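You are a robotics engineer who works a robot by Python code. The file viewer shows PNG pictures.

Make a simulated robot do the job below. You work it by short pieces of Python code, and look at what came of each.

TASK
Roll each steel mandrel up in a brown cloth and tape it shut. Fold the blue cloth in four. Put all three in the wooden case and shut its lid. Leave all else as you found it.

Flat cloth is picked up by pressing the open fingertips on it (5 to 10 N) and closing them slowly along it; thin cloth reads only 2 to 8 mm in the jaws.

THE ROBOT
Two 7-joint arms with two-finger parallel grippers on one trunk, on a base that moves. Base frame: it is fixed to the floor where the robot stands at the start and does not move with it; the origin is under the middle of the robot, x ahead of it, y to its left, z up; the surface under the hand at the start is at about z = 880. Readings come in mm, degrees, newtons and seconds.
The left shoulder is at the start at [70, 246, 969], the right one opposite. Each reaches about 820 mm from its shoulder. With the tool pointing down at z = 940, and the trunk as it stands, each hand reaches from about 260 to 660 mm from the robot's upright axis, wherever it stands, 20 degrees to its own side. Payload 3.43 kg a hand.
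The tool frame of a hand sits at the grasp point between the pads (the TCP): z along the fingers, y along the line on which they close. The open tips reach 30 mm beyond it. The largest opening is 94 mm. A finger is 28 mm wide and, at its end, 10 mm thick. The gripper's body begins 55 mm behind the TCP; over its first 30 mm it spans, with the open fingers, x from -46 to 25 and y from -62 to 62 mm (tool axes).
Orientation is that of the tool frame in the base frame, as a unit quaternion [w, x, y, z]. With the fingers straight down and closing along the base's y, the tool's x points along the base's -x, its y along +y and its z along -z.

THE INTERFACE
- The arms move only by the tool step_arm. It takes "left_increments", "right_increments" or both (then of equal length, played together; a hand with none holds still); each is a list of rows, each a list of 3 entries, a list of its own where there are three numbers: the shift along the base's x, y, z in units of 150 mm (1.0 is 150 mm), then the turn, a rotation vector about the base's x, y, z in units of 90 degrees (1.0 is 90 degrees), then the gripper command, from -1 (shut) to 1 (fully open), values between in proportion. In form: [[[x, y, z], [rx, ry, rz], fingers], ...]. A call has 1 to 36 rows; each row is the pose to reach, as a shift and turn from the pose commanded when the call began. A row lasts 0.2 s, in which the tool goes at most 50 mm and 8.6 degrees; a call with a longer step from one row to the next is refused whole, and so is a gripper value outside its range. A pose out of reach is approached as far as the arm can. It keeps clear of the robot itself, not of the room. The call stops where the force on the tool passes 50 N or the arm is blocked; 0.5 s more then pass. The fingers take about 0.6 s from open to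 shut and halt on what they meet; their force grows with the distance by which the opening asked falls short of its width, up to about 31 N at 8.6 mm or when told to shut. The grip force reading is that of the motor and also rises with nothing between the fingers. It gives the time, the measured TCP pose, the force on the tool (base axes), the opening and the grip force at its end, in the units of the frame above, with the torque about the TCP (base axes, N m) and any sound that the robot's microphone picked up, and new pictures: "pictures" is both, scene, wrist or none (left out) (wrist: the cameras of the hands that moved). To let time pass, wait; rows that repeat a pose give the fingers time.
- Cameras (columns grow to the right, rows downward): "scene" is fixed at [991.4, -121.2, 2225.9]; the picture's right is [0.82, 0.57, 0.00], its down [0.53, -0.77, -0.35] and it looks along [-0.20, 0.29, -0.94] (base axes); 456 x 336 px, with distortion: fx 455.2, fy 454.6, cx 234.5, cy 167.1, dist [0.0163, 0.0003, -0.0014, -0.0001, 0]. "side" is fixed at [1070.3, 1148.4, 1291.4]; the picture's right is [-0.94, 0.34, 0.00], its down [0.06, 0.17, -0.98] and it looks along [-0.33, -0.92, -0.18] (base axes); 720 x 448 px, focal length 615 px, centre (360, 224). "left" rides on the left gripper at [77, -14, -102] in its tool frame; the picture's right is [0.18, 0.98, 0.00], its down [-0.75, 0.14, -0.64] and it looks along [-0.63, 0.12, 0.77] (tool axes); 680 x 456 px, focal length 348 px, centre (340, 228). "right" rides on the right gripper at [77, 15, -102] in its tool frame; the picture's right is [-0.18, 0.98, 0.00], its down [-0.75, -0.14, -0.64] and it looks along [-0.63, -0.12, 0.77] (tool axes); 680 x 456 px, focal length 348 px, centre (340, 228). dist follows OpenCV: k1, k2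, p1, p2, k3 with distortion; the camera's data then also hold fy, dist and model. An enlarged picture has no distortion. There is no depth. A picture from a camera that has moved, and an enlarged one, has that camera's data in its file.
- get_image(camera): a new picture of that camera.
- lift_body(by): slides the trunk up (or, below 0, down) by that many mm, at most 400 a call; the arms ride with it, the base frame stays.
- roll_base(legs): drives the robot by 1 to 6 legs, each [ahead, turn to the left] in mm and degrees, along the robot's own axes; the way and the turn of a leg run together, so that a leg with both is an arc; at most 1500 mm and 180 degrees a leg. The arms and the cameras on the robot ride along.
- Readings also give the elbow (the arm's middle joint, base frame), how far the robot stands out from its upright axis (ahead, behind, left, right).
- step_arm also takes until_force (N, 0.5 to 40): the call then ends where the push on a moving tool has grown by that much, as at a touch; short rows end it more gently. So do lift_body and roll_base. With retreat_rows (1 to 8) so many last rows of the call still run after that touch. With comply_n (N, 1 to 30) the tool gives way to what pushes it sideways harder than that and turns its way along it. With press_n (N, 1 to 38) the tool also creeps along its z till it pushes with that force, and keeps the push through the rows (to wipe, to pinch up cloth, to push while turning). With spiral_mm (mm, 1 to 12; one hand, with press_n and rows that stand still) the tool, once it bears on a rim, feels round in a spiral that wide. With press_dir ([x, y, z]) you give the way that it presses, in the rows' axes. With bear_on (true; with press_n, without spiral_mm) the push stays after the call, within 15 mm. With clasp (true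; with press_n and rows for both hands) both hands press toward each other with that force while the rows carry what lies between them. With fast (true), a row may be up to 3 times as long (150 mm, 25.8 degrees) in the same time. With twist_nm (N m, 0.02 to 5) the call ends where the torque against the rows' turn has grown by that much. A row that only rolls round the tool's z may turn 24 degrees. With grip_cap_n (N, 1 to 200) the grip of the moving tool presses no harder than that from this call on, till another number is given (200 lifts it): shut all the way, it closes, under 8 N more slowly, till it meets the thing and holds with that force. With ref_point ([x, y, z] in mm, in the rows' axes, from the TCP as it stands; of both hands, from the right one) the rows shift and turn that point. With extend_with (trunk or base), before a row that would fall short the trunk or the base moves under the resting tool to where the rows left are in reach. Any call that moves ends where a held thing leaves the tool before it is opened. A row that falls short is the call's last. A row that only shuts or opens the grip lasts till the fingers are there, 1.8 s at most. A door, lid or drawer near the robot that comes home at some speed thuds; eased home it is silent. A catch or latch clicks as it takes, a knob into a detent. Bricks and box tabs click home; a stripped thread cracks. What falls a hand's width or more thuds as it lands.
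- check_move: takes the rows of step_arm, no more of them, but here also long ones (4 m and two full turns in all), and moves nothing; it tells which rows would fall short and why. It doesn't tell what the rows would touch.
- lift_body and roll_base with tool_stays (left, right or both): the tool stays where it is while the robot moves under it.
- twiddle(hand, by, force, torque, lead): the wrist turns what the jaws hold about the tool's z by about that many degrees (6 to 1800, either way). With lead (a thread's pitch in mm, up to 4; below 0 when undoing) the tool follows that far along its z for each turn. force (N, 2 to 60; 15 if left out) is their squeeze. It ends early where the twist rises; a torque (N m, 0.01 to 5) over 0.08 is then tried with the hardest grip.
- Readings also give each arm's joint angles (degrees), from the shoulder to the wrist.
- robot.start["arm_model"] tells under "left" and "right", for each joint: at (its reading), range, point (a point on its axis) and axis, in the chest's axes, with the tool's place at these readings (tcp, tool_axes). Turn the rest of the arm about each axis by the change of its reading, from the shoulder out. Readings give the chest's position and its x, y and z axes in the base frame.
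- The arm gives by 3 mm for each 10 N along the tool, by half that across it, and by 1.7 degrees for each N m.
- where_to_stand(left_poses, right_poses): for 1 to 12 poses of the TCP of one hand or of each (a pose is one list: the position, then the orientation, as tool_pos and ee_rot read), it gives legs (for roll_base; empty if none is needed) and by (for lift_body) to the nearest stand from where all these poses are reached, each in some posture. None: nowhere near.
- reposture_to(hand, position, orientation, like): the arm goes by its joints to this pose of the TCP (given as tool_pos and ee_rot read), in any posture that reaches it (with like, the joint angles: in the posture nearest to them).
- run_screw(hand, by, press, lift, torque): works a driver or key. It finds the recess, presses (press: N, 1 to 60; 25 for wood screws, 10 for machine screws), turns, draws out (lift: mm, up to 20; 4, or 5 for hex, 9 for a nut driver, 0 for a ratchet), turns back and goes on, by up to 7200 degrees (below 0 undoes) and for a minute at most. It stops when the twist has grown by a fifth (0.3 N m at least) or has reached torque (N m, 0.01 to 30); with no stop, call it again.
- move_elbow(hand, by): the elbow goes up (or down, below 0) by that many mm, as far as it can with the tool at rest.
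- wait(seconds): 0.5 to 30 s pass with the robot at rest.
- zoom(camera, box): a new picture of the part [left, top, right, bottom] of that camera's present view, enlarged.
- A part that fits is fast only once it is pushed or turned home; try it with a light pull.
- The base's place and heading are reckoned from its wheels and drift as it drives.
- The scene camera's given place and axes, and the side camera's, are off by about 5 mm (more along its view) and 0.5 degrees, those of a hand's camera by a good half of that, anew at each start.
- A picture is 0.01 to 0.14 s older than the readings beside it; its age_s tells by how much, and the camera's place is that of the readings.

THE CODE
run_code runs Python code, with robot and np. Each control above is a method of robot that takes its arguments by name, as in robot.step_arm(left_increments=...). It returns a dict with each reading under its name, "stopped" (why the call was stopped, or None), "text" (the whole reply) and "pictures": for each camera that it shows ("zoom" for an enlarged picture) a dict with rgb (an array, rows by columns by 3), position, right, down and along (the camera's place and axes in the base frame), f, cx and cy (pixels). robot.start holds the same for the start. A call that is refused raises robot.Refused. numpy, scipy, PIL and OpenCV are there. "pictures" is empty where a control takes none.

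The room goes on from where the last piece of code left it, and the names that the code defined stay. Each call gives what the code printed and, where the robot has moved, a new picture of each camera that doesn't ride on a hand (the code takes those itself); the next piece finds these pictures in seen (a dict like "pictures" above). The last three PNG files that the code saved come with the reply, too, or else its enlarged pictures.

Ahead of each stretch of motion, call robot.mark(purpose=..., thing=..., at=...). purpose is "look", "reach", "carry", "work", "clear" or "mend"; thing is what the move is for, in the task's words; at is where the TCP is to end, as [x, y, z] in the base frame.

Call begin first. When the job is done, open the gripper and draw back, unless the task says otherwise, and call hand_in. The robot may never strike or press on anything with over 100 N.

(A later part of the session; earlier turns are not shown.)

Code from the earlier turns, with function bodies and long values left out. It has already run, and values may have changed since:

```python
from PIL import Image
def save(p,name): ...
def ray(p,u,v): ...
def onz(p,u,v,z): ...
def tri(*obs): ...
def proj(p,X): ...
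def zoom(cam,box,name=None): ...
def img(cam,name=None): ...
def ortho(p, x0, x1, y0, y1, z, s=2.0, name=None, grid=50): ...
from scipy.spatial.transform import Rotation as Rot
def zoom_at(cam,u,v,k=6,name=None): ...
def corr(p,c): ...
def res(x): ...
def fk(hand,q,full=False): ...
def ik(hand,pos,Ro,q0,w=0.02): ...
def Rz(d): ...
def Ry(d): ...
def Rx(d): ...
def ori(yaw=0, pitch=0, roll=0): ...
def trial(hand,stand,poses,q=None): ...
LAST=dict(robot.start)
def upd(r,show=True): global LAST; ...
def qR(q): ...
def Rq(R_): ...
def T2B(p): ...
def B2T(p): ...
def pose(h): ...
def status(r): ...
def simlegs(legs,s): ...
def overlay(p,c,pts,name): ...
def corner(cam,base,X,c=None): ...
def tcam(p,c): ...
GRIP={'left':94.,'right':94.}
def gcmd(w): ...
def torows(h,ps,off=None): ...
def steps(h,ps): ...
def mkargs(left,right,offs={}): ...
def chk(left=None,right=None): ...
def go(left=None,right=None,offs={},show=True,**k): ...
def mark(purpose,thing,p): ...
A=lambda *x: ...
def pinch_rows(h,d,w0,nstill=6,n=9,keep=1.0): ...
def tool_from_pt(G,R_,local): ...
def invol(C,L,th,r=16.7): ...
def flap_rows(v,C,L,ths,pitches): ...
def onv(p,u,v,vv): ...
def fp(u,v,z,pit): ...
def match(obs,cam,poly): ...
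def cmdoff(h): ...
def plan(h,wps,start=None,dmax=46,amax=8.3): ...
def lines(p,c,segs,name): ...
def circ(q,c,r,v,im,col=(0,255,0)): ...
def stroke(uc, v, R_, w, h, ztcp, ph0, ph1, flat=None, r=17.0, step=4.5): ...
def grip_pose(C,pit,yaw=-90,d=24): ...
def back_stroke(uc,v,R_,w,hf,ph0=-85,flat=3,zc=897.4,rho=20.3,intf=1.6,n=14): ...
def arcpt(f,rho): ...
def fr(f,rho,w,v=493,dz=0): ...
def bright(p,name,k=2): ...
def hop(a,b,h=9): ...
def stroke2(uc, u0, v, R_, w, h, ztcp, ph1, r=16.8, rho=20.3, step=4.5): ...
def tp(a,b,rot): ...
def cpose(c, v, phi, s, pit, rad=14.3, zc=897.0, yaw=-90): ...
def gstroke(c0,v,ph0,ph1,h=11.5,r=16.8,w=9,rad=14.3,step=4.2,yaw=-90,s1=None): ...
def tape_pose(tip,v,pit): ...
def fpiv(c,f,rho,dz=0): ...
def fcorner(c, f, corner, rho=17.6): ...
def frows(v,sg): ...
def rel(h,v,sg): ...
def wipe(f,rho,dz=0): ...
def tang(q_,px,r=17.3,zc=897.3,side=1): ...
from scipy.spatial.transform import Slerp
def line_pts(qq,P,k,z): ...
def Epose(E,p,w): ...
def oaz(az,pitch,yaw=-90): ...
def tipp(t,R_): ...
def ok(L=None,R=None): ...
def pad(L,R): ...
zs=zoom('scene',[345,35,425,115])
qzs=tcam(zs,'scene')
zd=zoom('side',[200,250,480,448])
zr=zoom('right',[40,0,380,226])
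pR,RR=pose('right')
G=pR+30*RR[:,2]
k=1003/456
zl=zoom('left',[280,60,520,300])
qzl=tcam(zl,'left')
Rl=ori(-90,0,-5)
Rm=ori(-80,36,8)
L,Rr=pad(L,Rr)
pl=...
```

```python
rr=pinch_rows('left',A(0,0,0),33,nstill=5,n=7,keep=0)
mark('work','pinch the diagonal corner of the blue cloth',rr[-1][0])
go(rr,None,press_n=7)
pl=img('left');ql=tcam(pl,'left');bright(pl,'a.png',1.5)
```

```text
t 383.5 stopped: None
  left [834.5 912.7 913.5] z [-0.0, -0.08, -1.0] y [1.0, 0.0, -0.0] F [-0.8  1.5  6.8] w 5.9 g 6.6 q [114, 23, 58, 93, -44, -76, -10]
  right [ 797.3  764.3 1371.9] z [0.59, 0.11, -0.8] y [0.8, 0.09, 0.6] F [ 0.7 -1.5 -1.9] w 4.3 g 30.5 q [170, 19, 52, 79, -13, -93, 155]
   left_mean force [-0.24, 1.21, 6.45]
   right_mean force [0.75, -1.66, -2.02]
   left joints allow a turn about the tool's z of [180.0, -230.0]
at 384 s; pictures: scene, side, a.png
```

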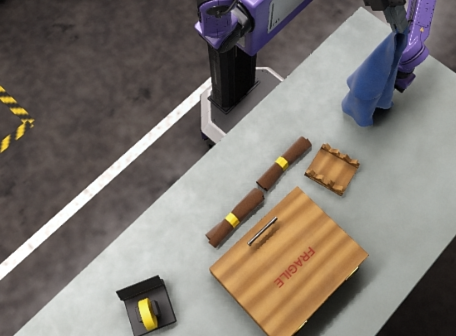

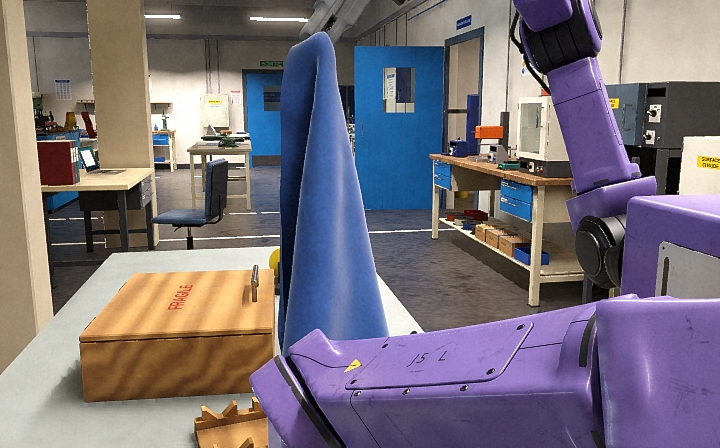

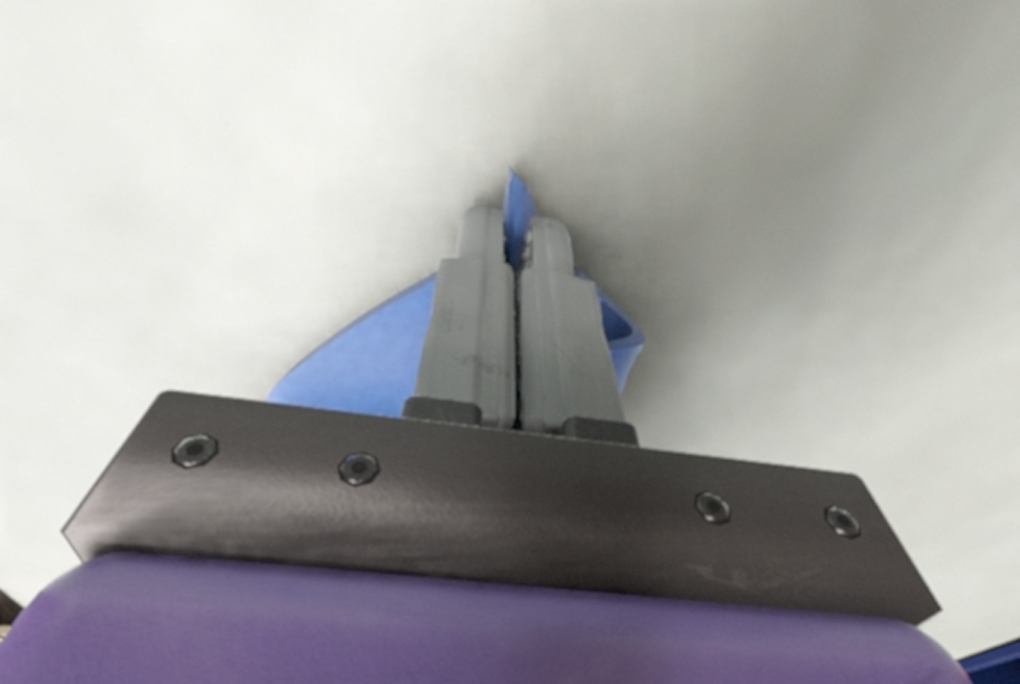

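```python
print(LAST['text'][:300])
pL,RL=pose('left');pR,RR=pose('right')
tl0=pL+30*RL[:,2];tr0=pR+30*RR[:,2]
L=[(pL,RL,0),(pL,RL,0)];Rr=[(pR,RR,0),(pR,RR,0)]
N=15
m0=(tl0+tr0)/2;m1=A(915,885,1215)
for k in np.linspace(0,1,N+1)[1:]:
    e=k-0.7*np.sin(2*np.pi*k)/(2*np.pi)
    ang=np.arctan2(tr0[2]-tl0[2],tl0[1]-tr0[1])*(1-e);h=np.linalg.norm((tl0-tr0)[1:])/2*(1-e)+241*e
    m=m0*(1-e)+m1*e;dv=A((tl0-tr0)[0]/2*(1-e),h*np.cos(ang),-h*np.sin(ang))
    R1=ori(-90,22*e,-5-15*e);R2=ori(-80+42*e,36-12*e,8+4*e)
    L.append((m+dv-30*R1[:,2],R1,0));Rr.append((m-dv-30*R2[:,2],R2,0))
print(L[-1][0],Rr[-1][0],max(np.linalg.norm(a[0]-b[0]) for a,b in zip(L,L[1:])))
if ok(L,Rr):
    mark('work','stretch the blue cloth along its diagonal',L[-1][0])
    go(L,Rr,offs={'left':A(0,0,-2)})
    pl=img('left');ql=tcam(pl,'left');bright(pl,'a.png',1.3)
    pr=img('right');qr=tcam(pr,'right');bright(pr,'b.png',1.3)
    zs=zoom('scene',[300,0,456,170],'c.png')
```

```text
clock: 383.5
left_tool_pos: [974.7, 771.7, 913.5]
left_ee_rot: [0.026, 0.76, 0.649, -0.031]
left_ft_force: [-0.6, 1.6, 6.8]
left_mean force: [-0.24, 1.21, 6.45]
left_ft_torque: [0.02, -0.02, 0.04]
left_width: 5.9
left_grasp_force: 6.6
left_joint angles: [113.7, 22.8, 58.1, 92.7, -43.6, -76.1, -10.4]
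[ 903.8 1135.5 1241.1] [ 902.8  638.3 1241.8] 47.68068092507772
t 388.0 stopped: None
  left [ 903.9 1135.3 1239.2] z [0.37, -0.32, -0.87] y [0.93, 0.13, 0.35] F [ 1.  -0.3 -0.7] w 5.3 g 4.1 q [137, 48, 68, 73, -25, -101, -30]
  right [ 903.7  638.8 1241.8] z [0.41, 0.19, -0.89] y [0.56, 0.72, 0.41] F [ 0.8 -0.3 -0.4] w 4.3 g 31.1 q [144, 38, 60, 78, -28, -94, 103]
   left joints allow a turn about the tool's z of [180.0, -250.0]
   right joints allow a turn about the tool's z of [120.0, -320.0]
at 389 s; pictures: scene, side, a.png, b.png, c.png
```

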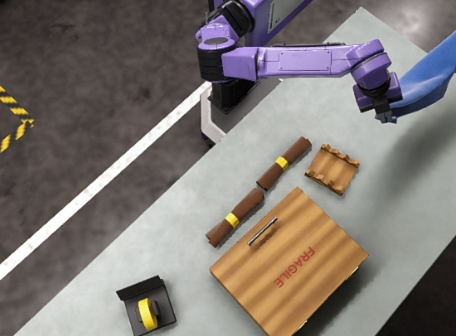

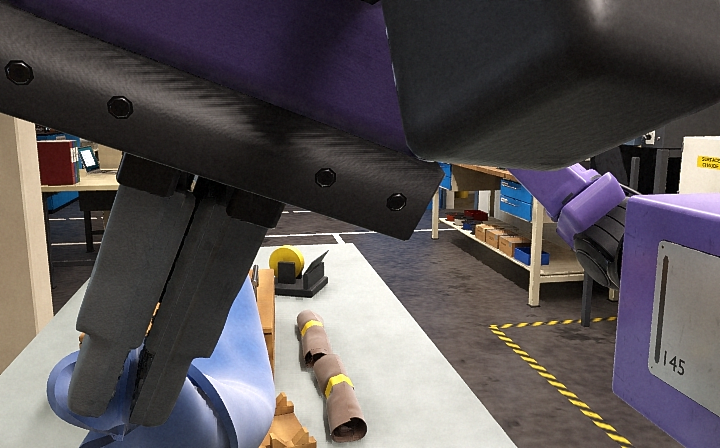

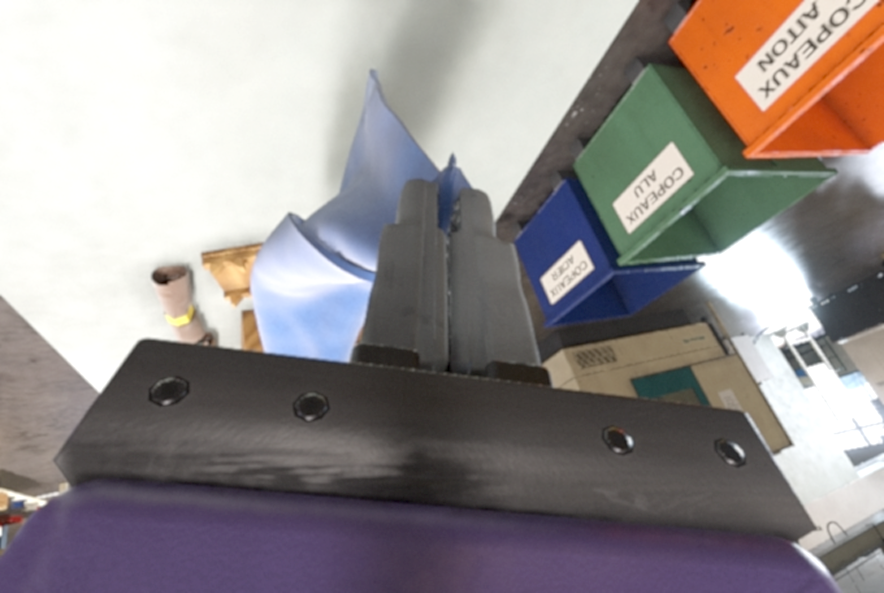

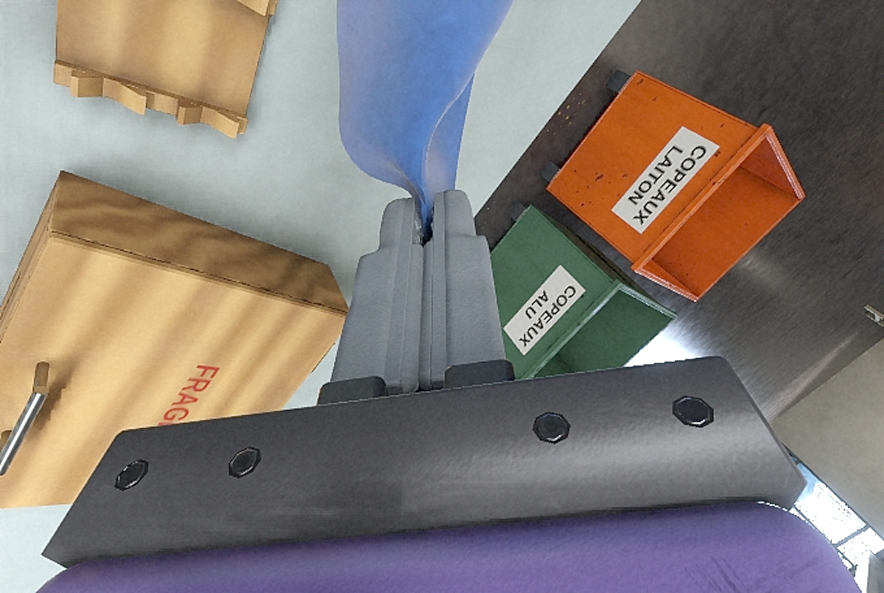

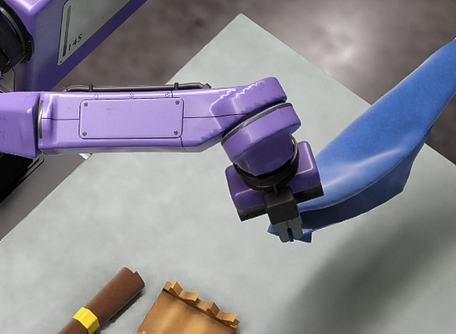

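```python
zs=zoom('scene',[360,20,456,140]);qzs=tcam(zs,'scene');Image.fromarray(np.clip(zs['rgb'].astype(float)*1.4,0,255).astype('u1')).resize((1003,735)).save('c.png')
zl=zoom('left',[170,30,400,280]);qzl=tcam(zl,'left');bright(zl,'a.png',1.5)
pl=img('left');ql=tcam(pl,'left')
for z in (900,940,980,1020,1060): 
    P=onz(ql,373/1.3,70/1.3,z);print(P.round(0),(proj(qzs,P)*2.2).round(0))
```

```text
[992. 957. 900.] [782. 572.]
[978. 985. 940.] [823. 484.]
[ 964. 1013.  980.] [865. 393.]
[ 950. 1042. 1020.] [909. 298.]
[ 936. 1070. 1060.] [955. 200.]
at 389 s; pictures: c.png, a.png
```

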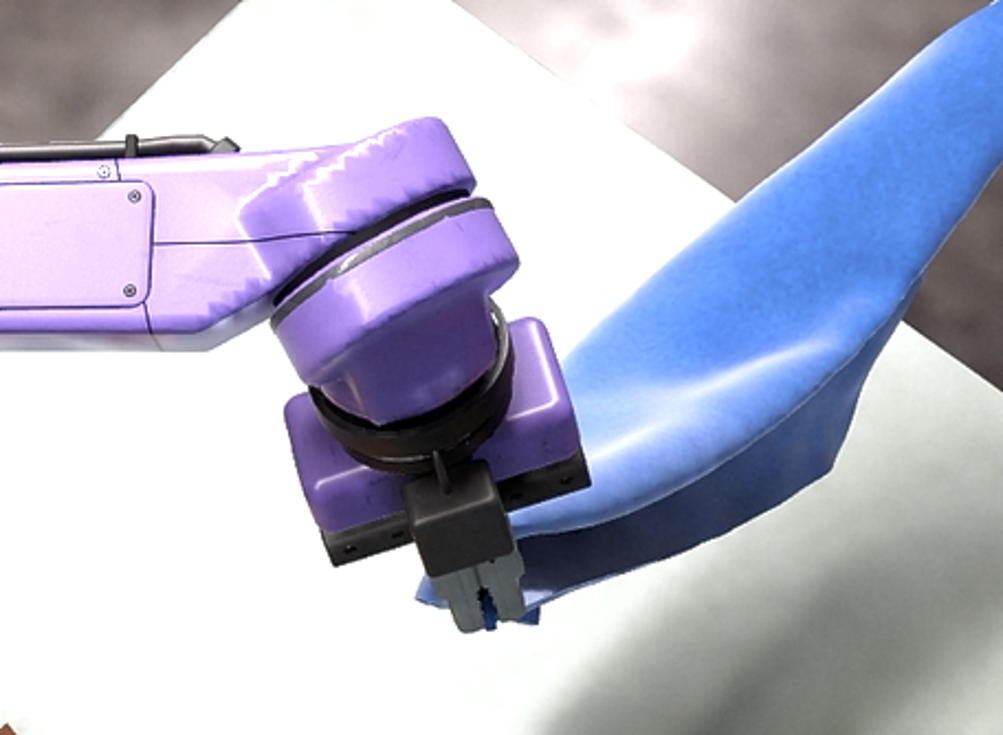

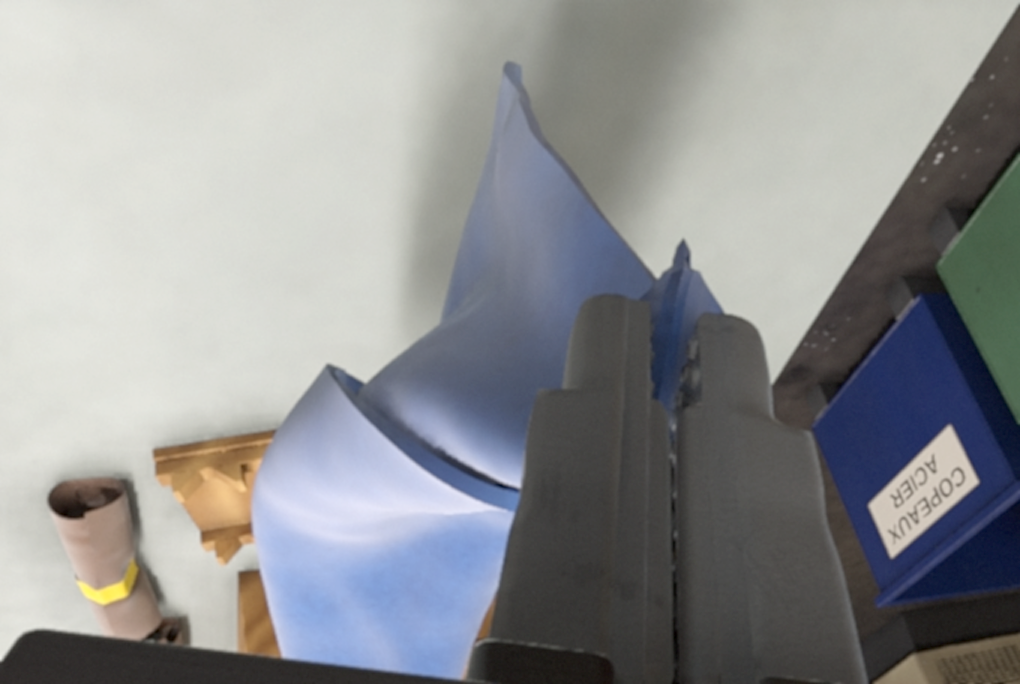

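```python
pL,RL=pose('left');pR,RR=pose('right')
from scipy.interpolate import PchipInterpolator as PI
def smooth(h,keys,n,w=None,ease=0.6):
    # keys: list of (tip, R); rows along a smooth curve through them, from the present pose
    p,R_=pose(h);T=np.array([p+30*R_[:,2]]+[np.array(k[0],float) for k in keys]);Rs=Rot.from_matrix(np.array([R_]+[k[1] for k in keys]))
    s=np.r_[0,np.cumsum(np.maximum(np.linalg.norm(np.diff(T,axis=0),axis=1),1))];s/=s[-1]
    f=PI(s,T,axis=0);sl=Slerp(s,Rs);out=[]
    for k in np.linspace(0,1,n+1)[1:]:
        e=min(1,k-ease*np.sin(2*np.pi*k)/(2*np.pi));Rm=sl(e).as_matrix()
        out.append((f(e)-30*Rm[:,2],Rm,GRIP[h] if w is None else w))
    return out
L=smooth('left',[((875,1124,1165),ori(-90,17,-18)),((830,1120,1120),ori(-90,12,-15)),((770,1116,1045),ori(-90,6,-12)),((715,1112,965),ori(-90,2,-10)),((680,1108,900),ori(-90,0,-10))],18)
Rr=smooth('right',[((875,646,1165),ori(-35,19,12)),((830,648,1120),ori(-32,14,11)),((770,652,1055),ori(-28,8,10)),((725,658,1010),ori(-24,3,9)),((700,664,990),ori(-20,0,8))],18)
P,Rl,_=L[-1]
L+=[(P,Rl,30),(P+[0,0,4],Rl,36),(P+[2,4,30],Rl,36),(P+[15,2,65],ori(-84,0,-7),36),(P+[40,-8,95],ori(-77,0,-4),36),(P+[70,-25,110],ori(-70,0,-1),36)]
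L,Rr=pad(L,Rr)
if ok(L,Rr):
    mark('work','lay the blue cloth so that its next corner lies free',L[17][0])
    go(L,Rr)
    pl=img('left');ql=tcam(pl,'left');bright(pl,'a.png',1.3)
    pr=img('right');qr=tcam(pr,'right');bright(pr,'b.png',1.3)
    zs=zoom('scene',[290,10,456,170]);qzs=tcam(zs,'scene');ortho(qzs,600,1050,620,1170,885,1.8,'c.png');
```

```text
t 395.7 stopped: None
  left [ 750.4 1087.2 1039.6] z [0.01, -0.02, -1.0] y [0.94, 0.34, -0.0] F [-0.3  0.4 -0.8] w 36.3 g 0.0 q [139, 59, 54, 118, -33, -104, 12]
  right [ 700.4  658.9 1019. ] z [-0.01, 0.14, -0.99] y [0.35, 0.93, 0.13] F [-0.1  0.7  0.7] w 4.3 g 30.8 q [146, 59, 48, 129, -34, -89, 104]
   left joints allow a turn about the tool's z of [200.0, -200.0]
   right joints allow a turn about the tool's z of [90.0, -330.0]
at 396 s; pictures: scene, side, a.png, b.png, c.png
```

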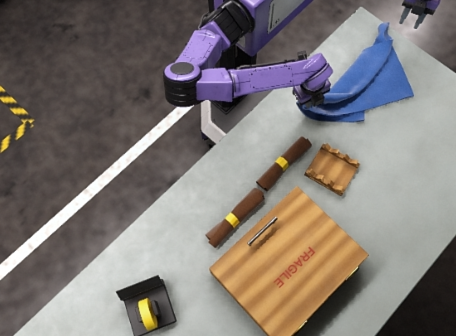

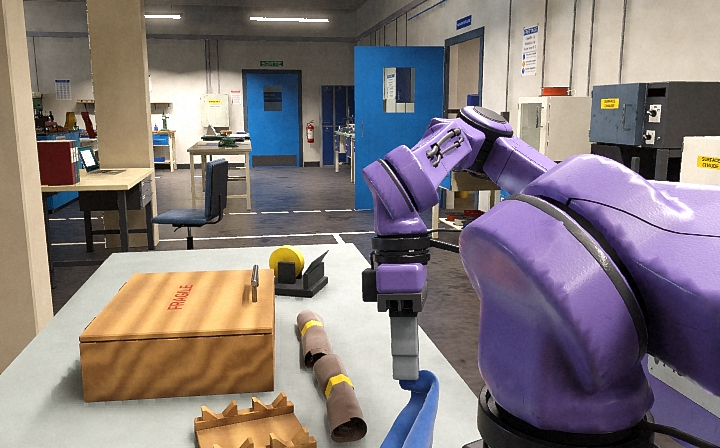

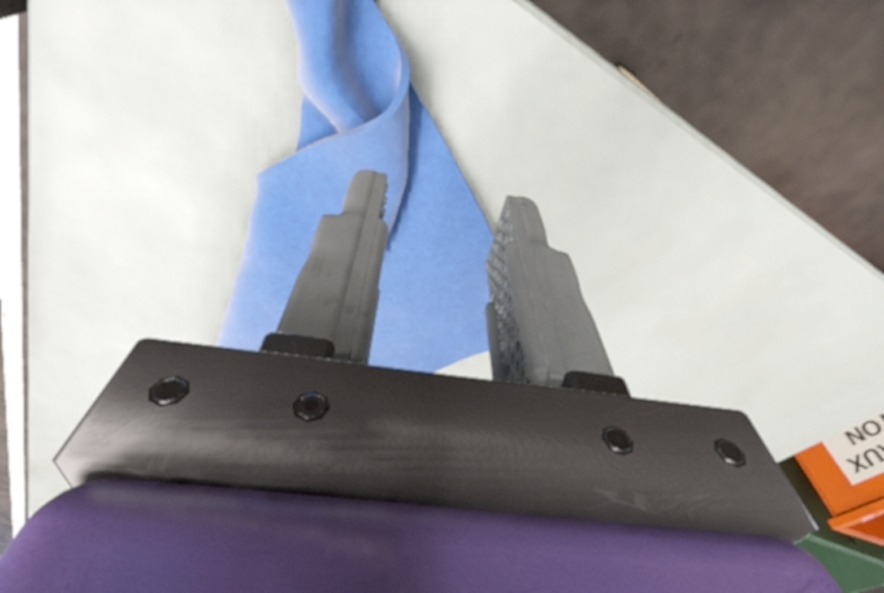

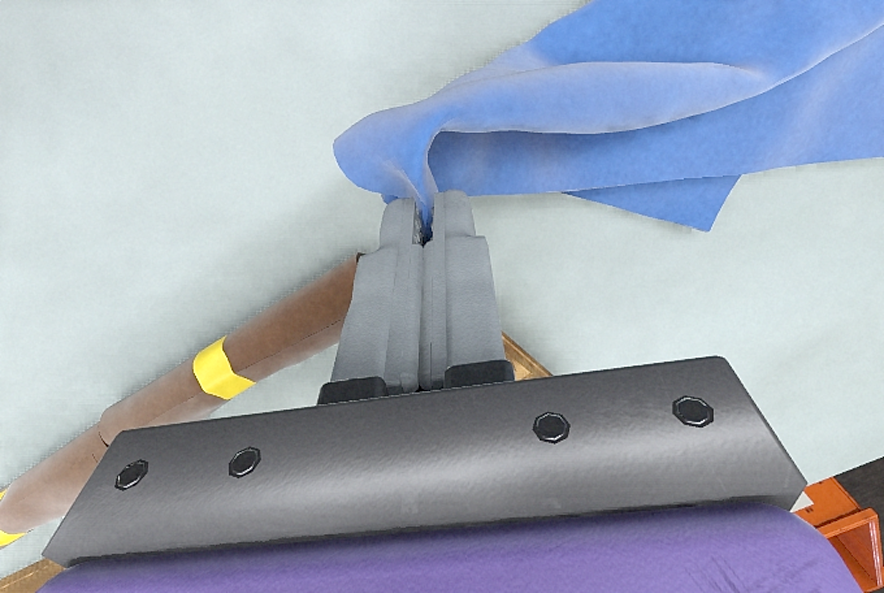

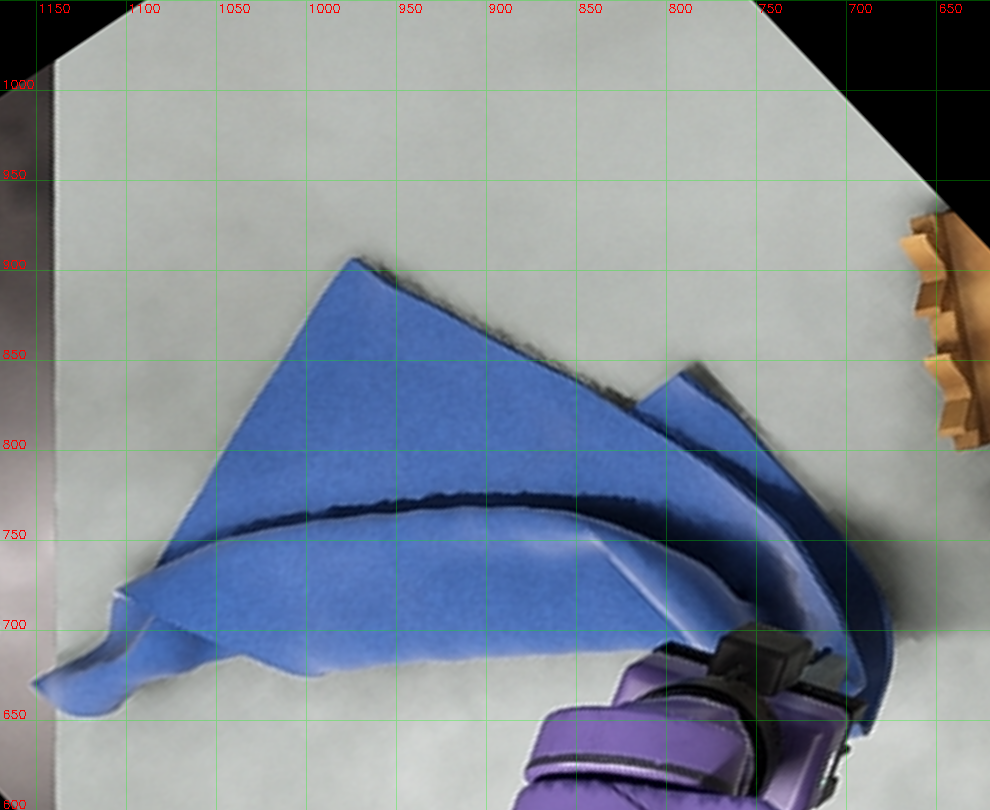

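```python
Rl=Rz(-30)@ori(0,0,-3)
L=smooth('left',[((835,1015,985),ori(-48,0,-2)),((878,977,925),Rl),((885.5,971.5,889),Rl)],10)
if ok(L):
    mark('reach','next corner of the blue cloth',L[-1][0])
    go(L)
    pl=img('left');ql=tcam(pl,'left');bright(pl,'a.png',1.5)
```

```text
t 398.8 stopped: None
  left [885.7 973.8 919.8] z [-0.03, -0.04, -1.0] y [0.51, 0.86, -0.05] F [ 0.4  0.3 -0.7] w 36.3 g 0.0 q [115, 23, 51, 81, -35, -80, 36]
  right [ 700.4  659.  1019.1] z [-0.01, 0.14, -0.99] y [0.35, 0.93, 0.13] F [0.3 0.2 0.2] w 4.3 g 31.5 q [146, 59, 48, 129, -34, -89, 104]
   left joints allow a turn about the tool's z of [230.0, -180.0]
at 399 s; pictures: scene, side, a.png
```

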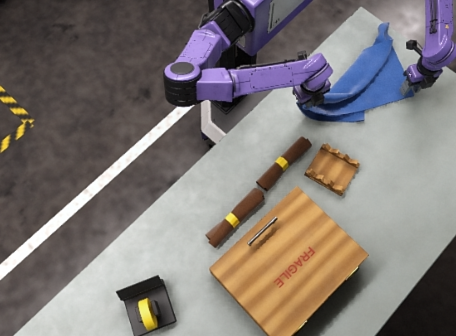

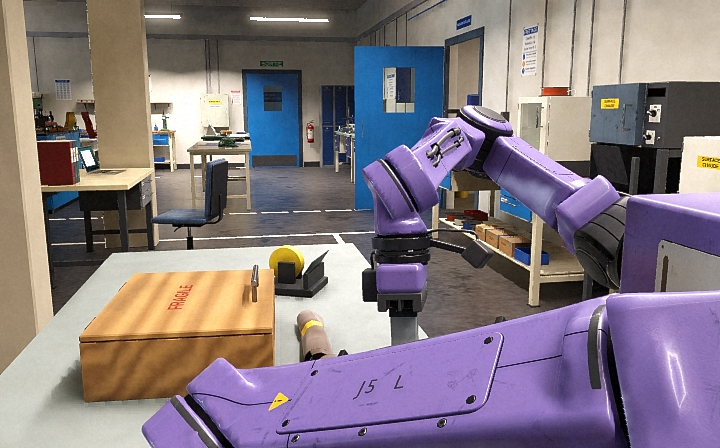

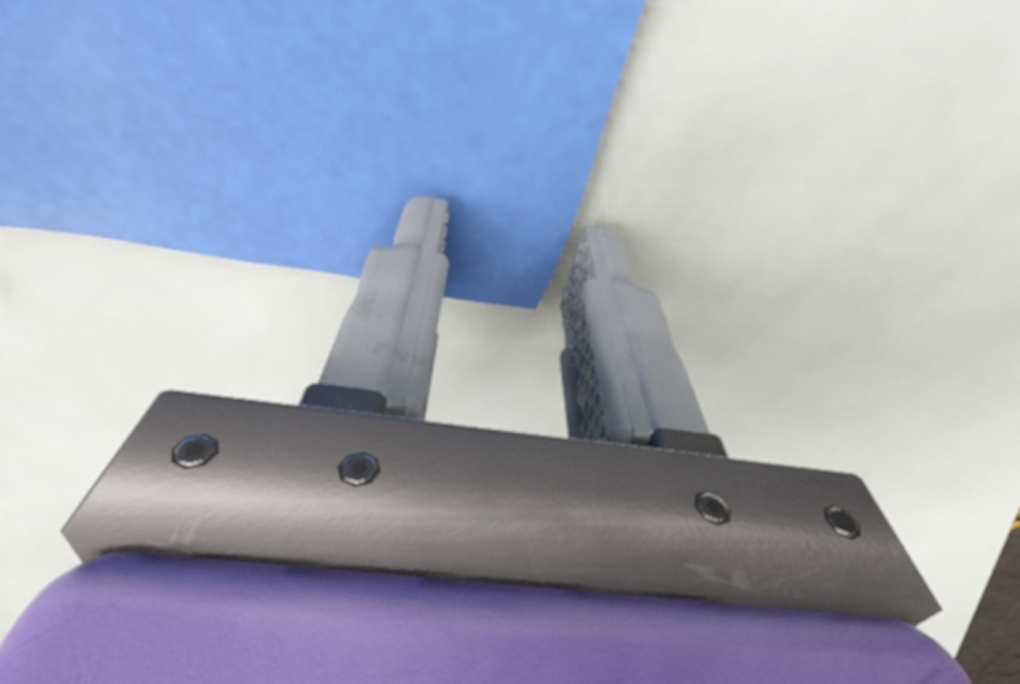

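```python
Cb=onz(ql,538/1.5,308/1.5,883.5);print(Cb)
p,R_=pose('left');e2=A(-0.5,-0.866,0)
p=p+[0,0,-4]
rr=[(p,R_,36)]*5+[(p+e2*0.6*(36-max(w,4))/2,R_,w) for w in (31,26.5,22,17.5,13,0,0,0)]
mark('work','pinch the next corner of the blue cloth',rr[-1][0])
go(rr,None,press_n=7)
pl=img('left');ql=tcam(pl,'left');bright(pl,'a.png',1.5)
```

```text
[910.7 973.  883.5]
t 401.7 stopped: None
  left [881.  965.7 912.8] z [-0.03, -0.05, -1.0] y [0.5, 0.87, -0.06] F [0.5 2.3 7.2] w 4.6 g 31.0 q [115, 22, 51, 82, -35, -78, 36]
  right [ 699.3  659.3 1018.6] z [-0.01, 0.14, -0.99] y [0.35, 0.93, 0.13] F [-0.3  0.7  0.4] w 4.3 g 31.1 q [145, 60, 48, 130, -34, -89, 104]
   left_mean force [0.89, 1.98, 6.56]
   right_mean force [-0.16, 0.7, 0.53]
   left joints allow a turn about the tool's z of [230.0, -180.0]
at 402 s; pictures: scene, side, a.png
```

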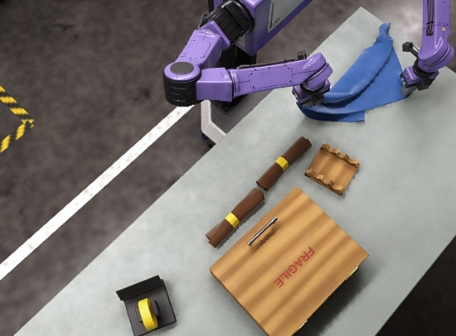

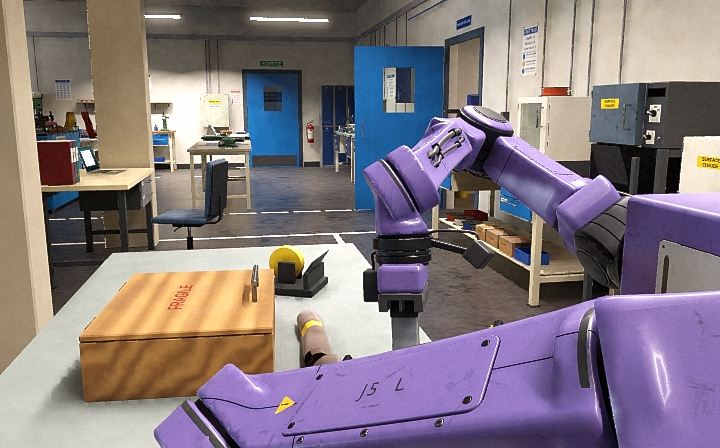

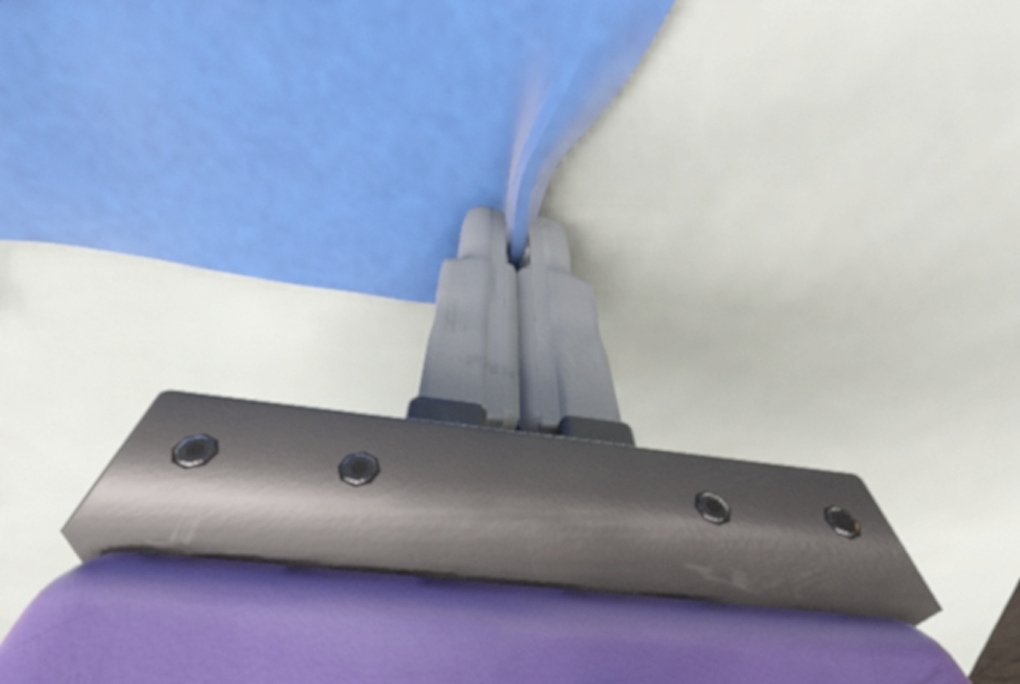

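```python
L=smooth('left',[((885,985,950),ori(-24,4,-4)),((905,1040,1090),ori(-12,16,-5)),((930,1080,1210),ori(-3,27,-5)),((940,1092,1260),ori(0,32,-5))],16)
Rr=smooth('right',[((740,670,1025),ori(-16,5,7)),((835,688,1125),ori(-8,17,6)),((915,702,1220),ori(-2,28,5)),((940,707,1260),ori(0,32,5))],16)
print([round(np.linalg.norm(a[0]+30*a[1][:,2]-b[0]-30*b[1][:,2])) for a,b in zip(L,Rr)])
if ok(L,Rr):
    mark('work','spread the blue cloth by two corners',L[-1][0])
    go(L,Rr,offs={'left':A(0,0,-2)})
    pl=img('left');ql=tcam(pl,'left');bright(pl,'a.png',1.3)
    pr=img('right');qr=tcam(pr,'right');bright(pr,'b.png',1.3)
    zs=zoom('scene',[310,0,456,170],'c.png')
```

```text
[364, 361, 357, 354, 351, 351, 353, 357, 362, 367, 373, 377, 380, 382, 384, 385]
t 406.1 stopped: None
  left [ 923.9 1093.5 1283.2] z [0.53, -0.07, -0.84] y [0.0, 1.0, -0.08] F [ 1.5 -0.6 -0.9] w 4.6 g 31.5 q [150, 33, 50, 72, -29, -90, 55]
  right [ 924.5  704.9 1286.2] z [0.53, 0.08, -0.84] y [-0.0, 1.0, 0.09] F [ 0.8 -1.1 -1.9] w 4.3 g 30.5 q [141, 26, 67, 69, -37, -96, 70]
   left joints allow a turn about the tool's z of [250.0, -160.0]
   right joints allow a turn about the tool's z of [150.0, -280.0]
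at 407 s; pictures: scene, side, a.png, b.png, c.png
```

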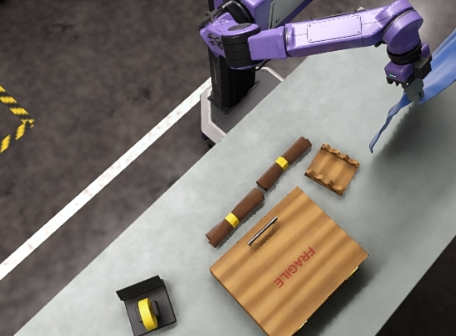

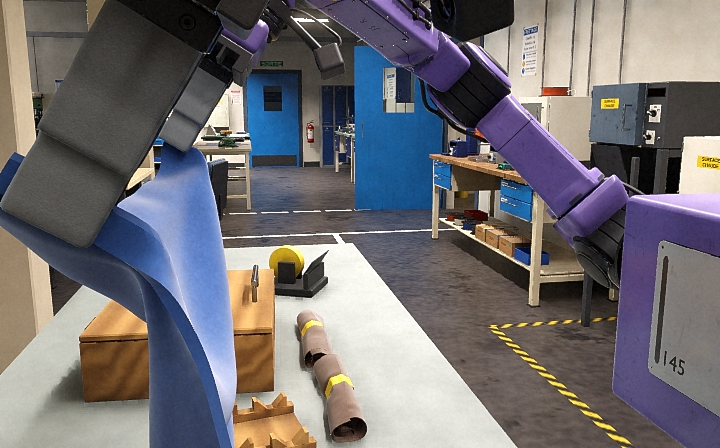

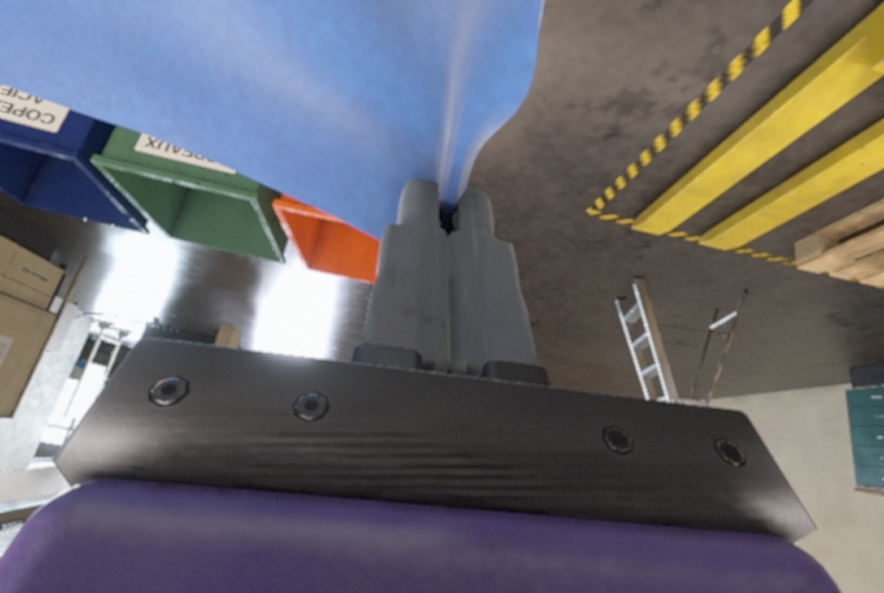

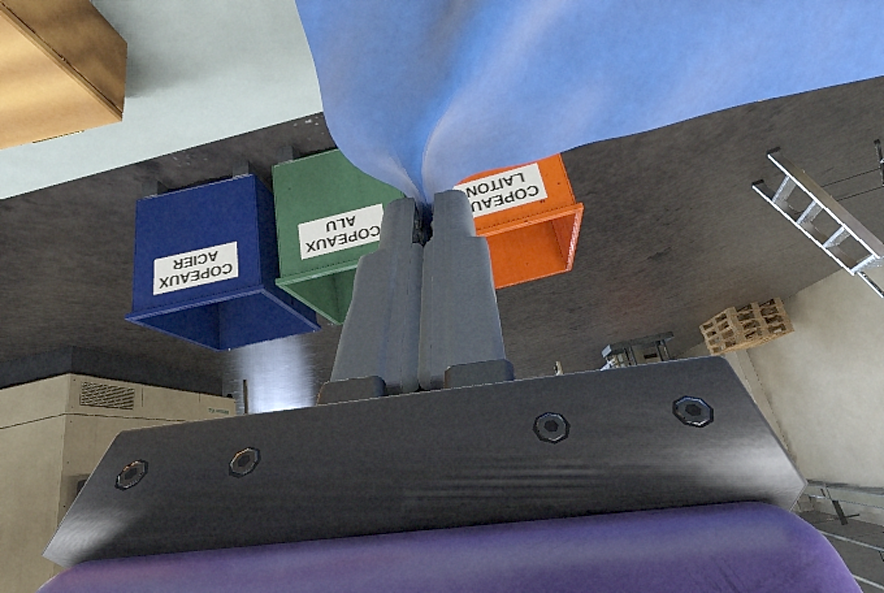

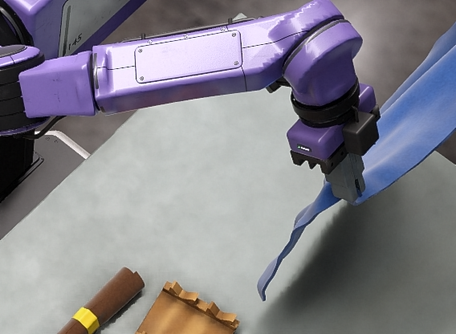

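```python
qzs=tcam(zs,'scene')
def curve(q_,P,k,vs,zs_):
    out=[]
    for z in zs_:
        a=np.array([onz(q_,x/k,y/k,z) for x,y in P]);a=a[np.argsort(a[:,1])]
        out.append([np.interp(v,a[:,1],a[:,0],left=np.nan,right=np.nan) for v in vs])
    return np.array(out)
def edge_px(pic,cols,top=True):
    im=pic['rgb'].astype(int);m=(im[...,2]-im[...,0]>45)&(im[...,2]>150)
    out=[]
    for x in cols:
        ys=np.where(~m[:,x])[0];out.append((x,ys[0]))
    return out
Er=[(470,187),(560,153),(640,133),(720,110),(800,92),(884,77)]
El=[(378,238),(280,192),(200,160),(110,122),(0,86)]
Es=[(363,198),(385,187),(410,170),(435,154),(456,140)]
vs=[750,800,850,900,950,1000,1050];Z=np.arange(1170,1262,2.)
cr=curve(qr,Er,1.3,vs,Z);cl=curve(ql,El,1.3,vs,Z);cs=curve(qzs,Es,1,vs,Z)
for j,v in enumerate(vs):
    for nm,c in (('r',cr),('l',cl)):
        d=np.abs(c[:,j]-cs[:,j])
        if np.isfinite(d).any(): i=np.nanargmin(d);print(v,nm,Z[i],cs[i,j].round(0),d[i].round(1))
        else:
            d=np.abs(c[:,j]-948)
            if np.isfinite(d).any(): i=np.nanargmin(d);print(v,nm,'u=948',Z[i],d[i].round(1))
print([onz(qzs,264,300,z).round(0) for z in (900,920,940,960)])
```

```text
750 r 1234.0 960.0 0.3
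800 r 1226.0 971.0 0.9
850 r 1218.0 980.0 1.0
850 l 1188.0 974.0 65.0
900 r 1214.0 991.0 1.3
900 l 1214.0 991.0 7.3
950 r u=948 1190.0 83.6
950 l u=948 1244.0 0.8
1000 l u=948 1252.0 1.4
1050 l u=948 1260.0 2.1
[array([933., 713., 900.]), array([934., 702., 920.]), array([935., 692., 940.]), array([936., 682., 960.])]
at 407 s; pictures: none, as the robot has not moved
```

```python
path=[((918,1218),30,0.6),((882,1176),27,1),((820,1113),22,1),((752,1042),16,1),((692,987),11,1),((655,962),8,1)]
L=smooth('left',[((u,1092+14*s,z),ori(0,p,-4)) for (u,z),p,s in path],20)
Rr=smooth('right',[((u,707-6*s,z),ori(0,p,4)) for (u,z),p,s in path],20)
if ok(L,Rr):
    mark('work','lay the blue cloth out flat',L[-1][0])
    go(L,Rr)
    pl=img('left');ql=tcam(pl,'left');bright(pl,'a.png',1.3)
    pr=img('right');qr=tcam(pr,'right');bright(pr,'b.png',1.3)
    zs=zoom('scene',[280,0,456,180]);qzs=tcam(zs,'scene');ortho(qzs,600,1000,620,1170,884,1.8,'c.png');
```

```text
left hand would fall short: row 19, 20 (row 19: joint 4 at its end (1 is at the shoulder); short by 5.0 mm and 0.0 degrees; the last pose is in reach with the trunk moved by -50.0 mm; with extend_with the robot looks for a place from which the rows are in reach)
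at 410 s; pictures: scene, side
```

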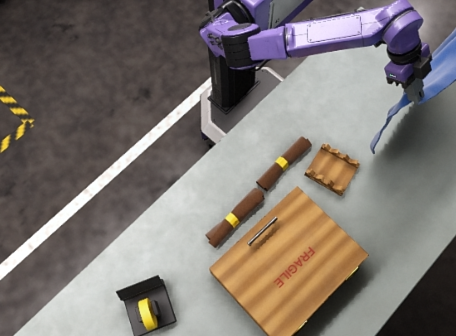

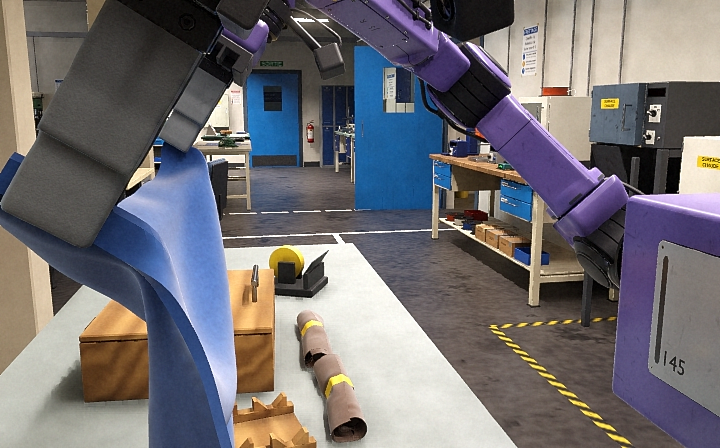

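```python
path=[((918,1218),29,0.6),((882,1176),25,1),((820,1113),19,1),((752,1042),11,1),((694,989),5,1),((660,964),1,1)]
L=smooth('left',[((u,1092+14*s,z),ori(0,p,-4)) for (u,z),p,s in path],20)
Rr=smooth('right',[((u,707-6*s,z),ori(0,p,4)) for (u,z),p,s in path],20)
if ok(L,Rr):
    mark('work','lay the blue cloth out flat',L[-1][0])
    go(L,Rr)
    pl=img('left');ql=tcam(pl,'left');bright(pl,'a.png',1.3)
    pr=img('right');qr=tcam(pr,'right');bright(pr,'b.png',1.3)
    zs=zoom('scene',[280,0,456,180]);qzs=tcam(zs,'scene');ortho(qzs,600,1000,620,1170,884,1.8,'c.png');
```

```text
t 414.5 stopped: None
  left [ 659.8 1107.8  993.2] z [0.02, -0.07, -1.0] y [-0.0, 1.0, -0.07] F [-0.5  0.3 -0.6] w 4.6 g 31.1 q [151, 81, 41, 139, -40, -107, 89]
  right [659.5 699.3 994.1] z [0.02, 0.07, -1.0] y [0.0, 1.0, 0.07] F [ 0.7 -0.2  0.6] w 4.3 g 30.8 q [141, 53, 54, 138, -41, -84, 96]
   left joints allow a turn about the tool's z of [260.0, -90.0]
   right joints allow a turn about the tool's z of [110.0, -320.0]
at 414 s; pictures: scene, side, a.png, b.png, c.png
```

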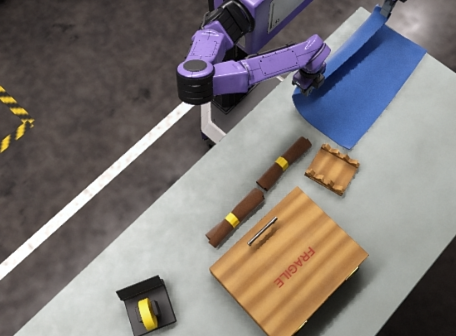

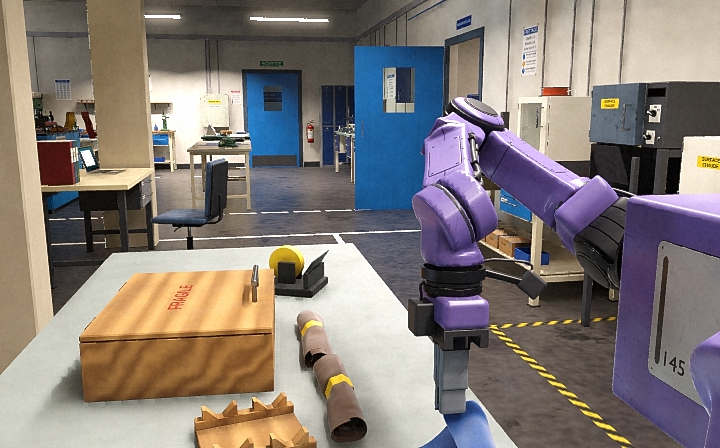

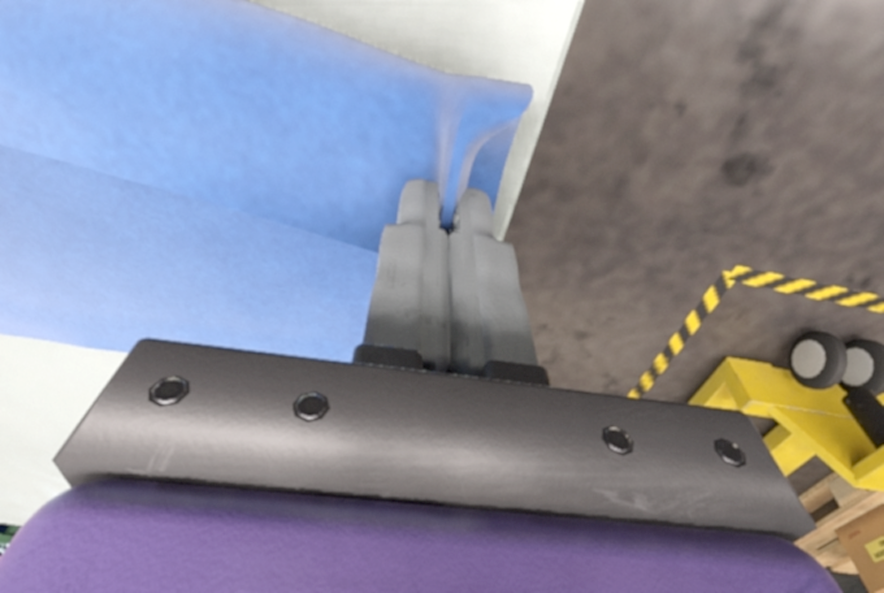

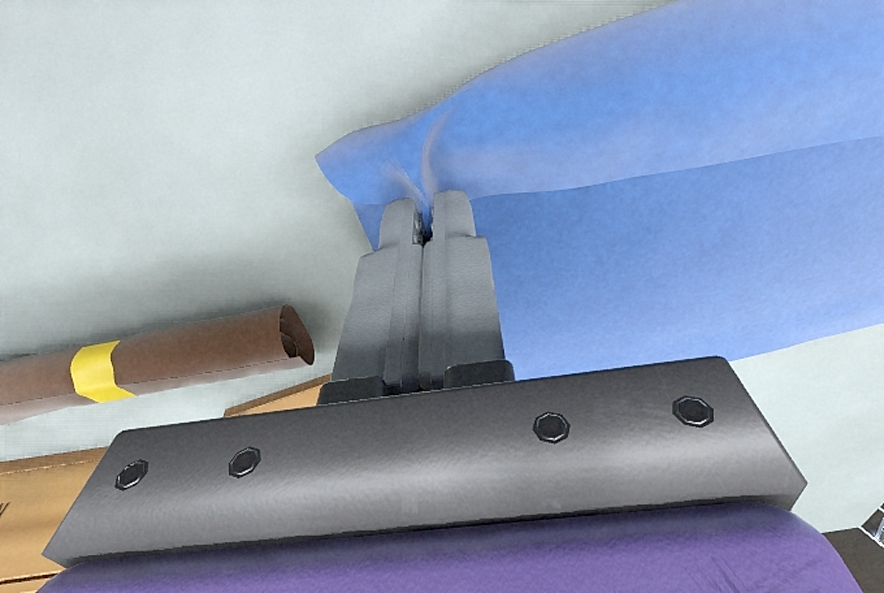

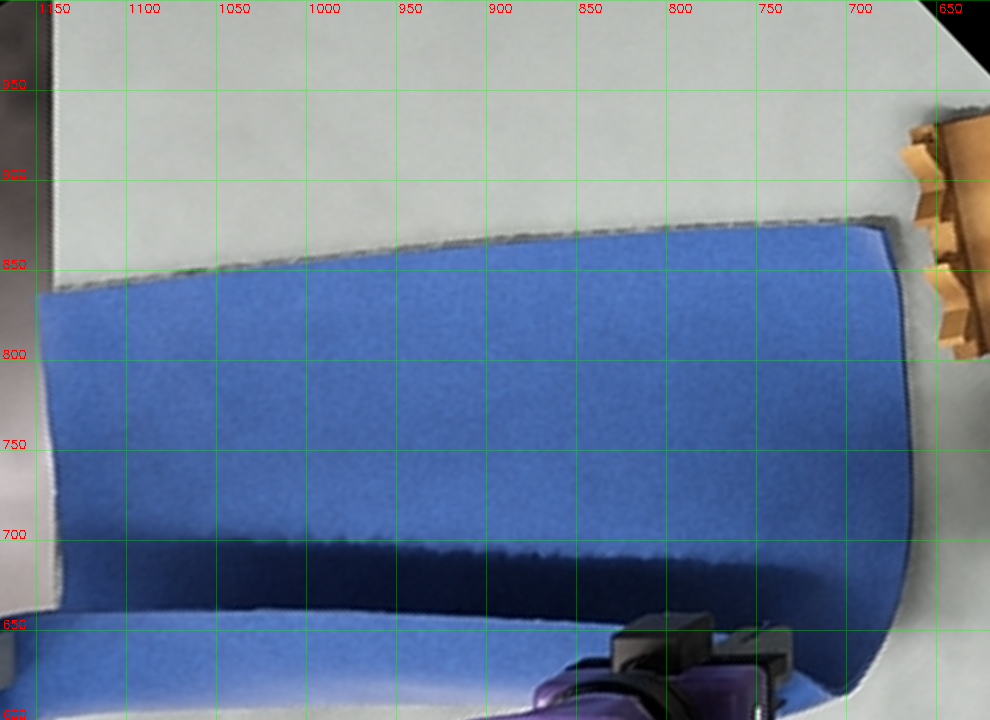

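```python
zs=zoom('scene',[300,100,380,165]);qzs=tcam(zs,'scene');Image.fromarray(np.clip(zs['rgb'].astype(float)*1.3,0,255).astype('u1')).resize((1003,735)).save('c.png')
o=ortho(qr,650,950,600,1000,884,2.0,'b.png');o=ortho(ql,650,950,800,1200,884,2.0,'a.png')
```

```text
at 414 s; pictures: c.png, b.png, a.png
```

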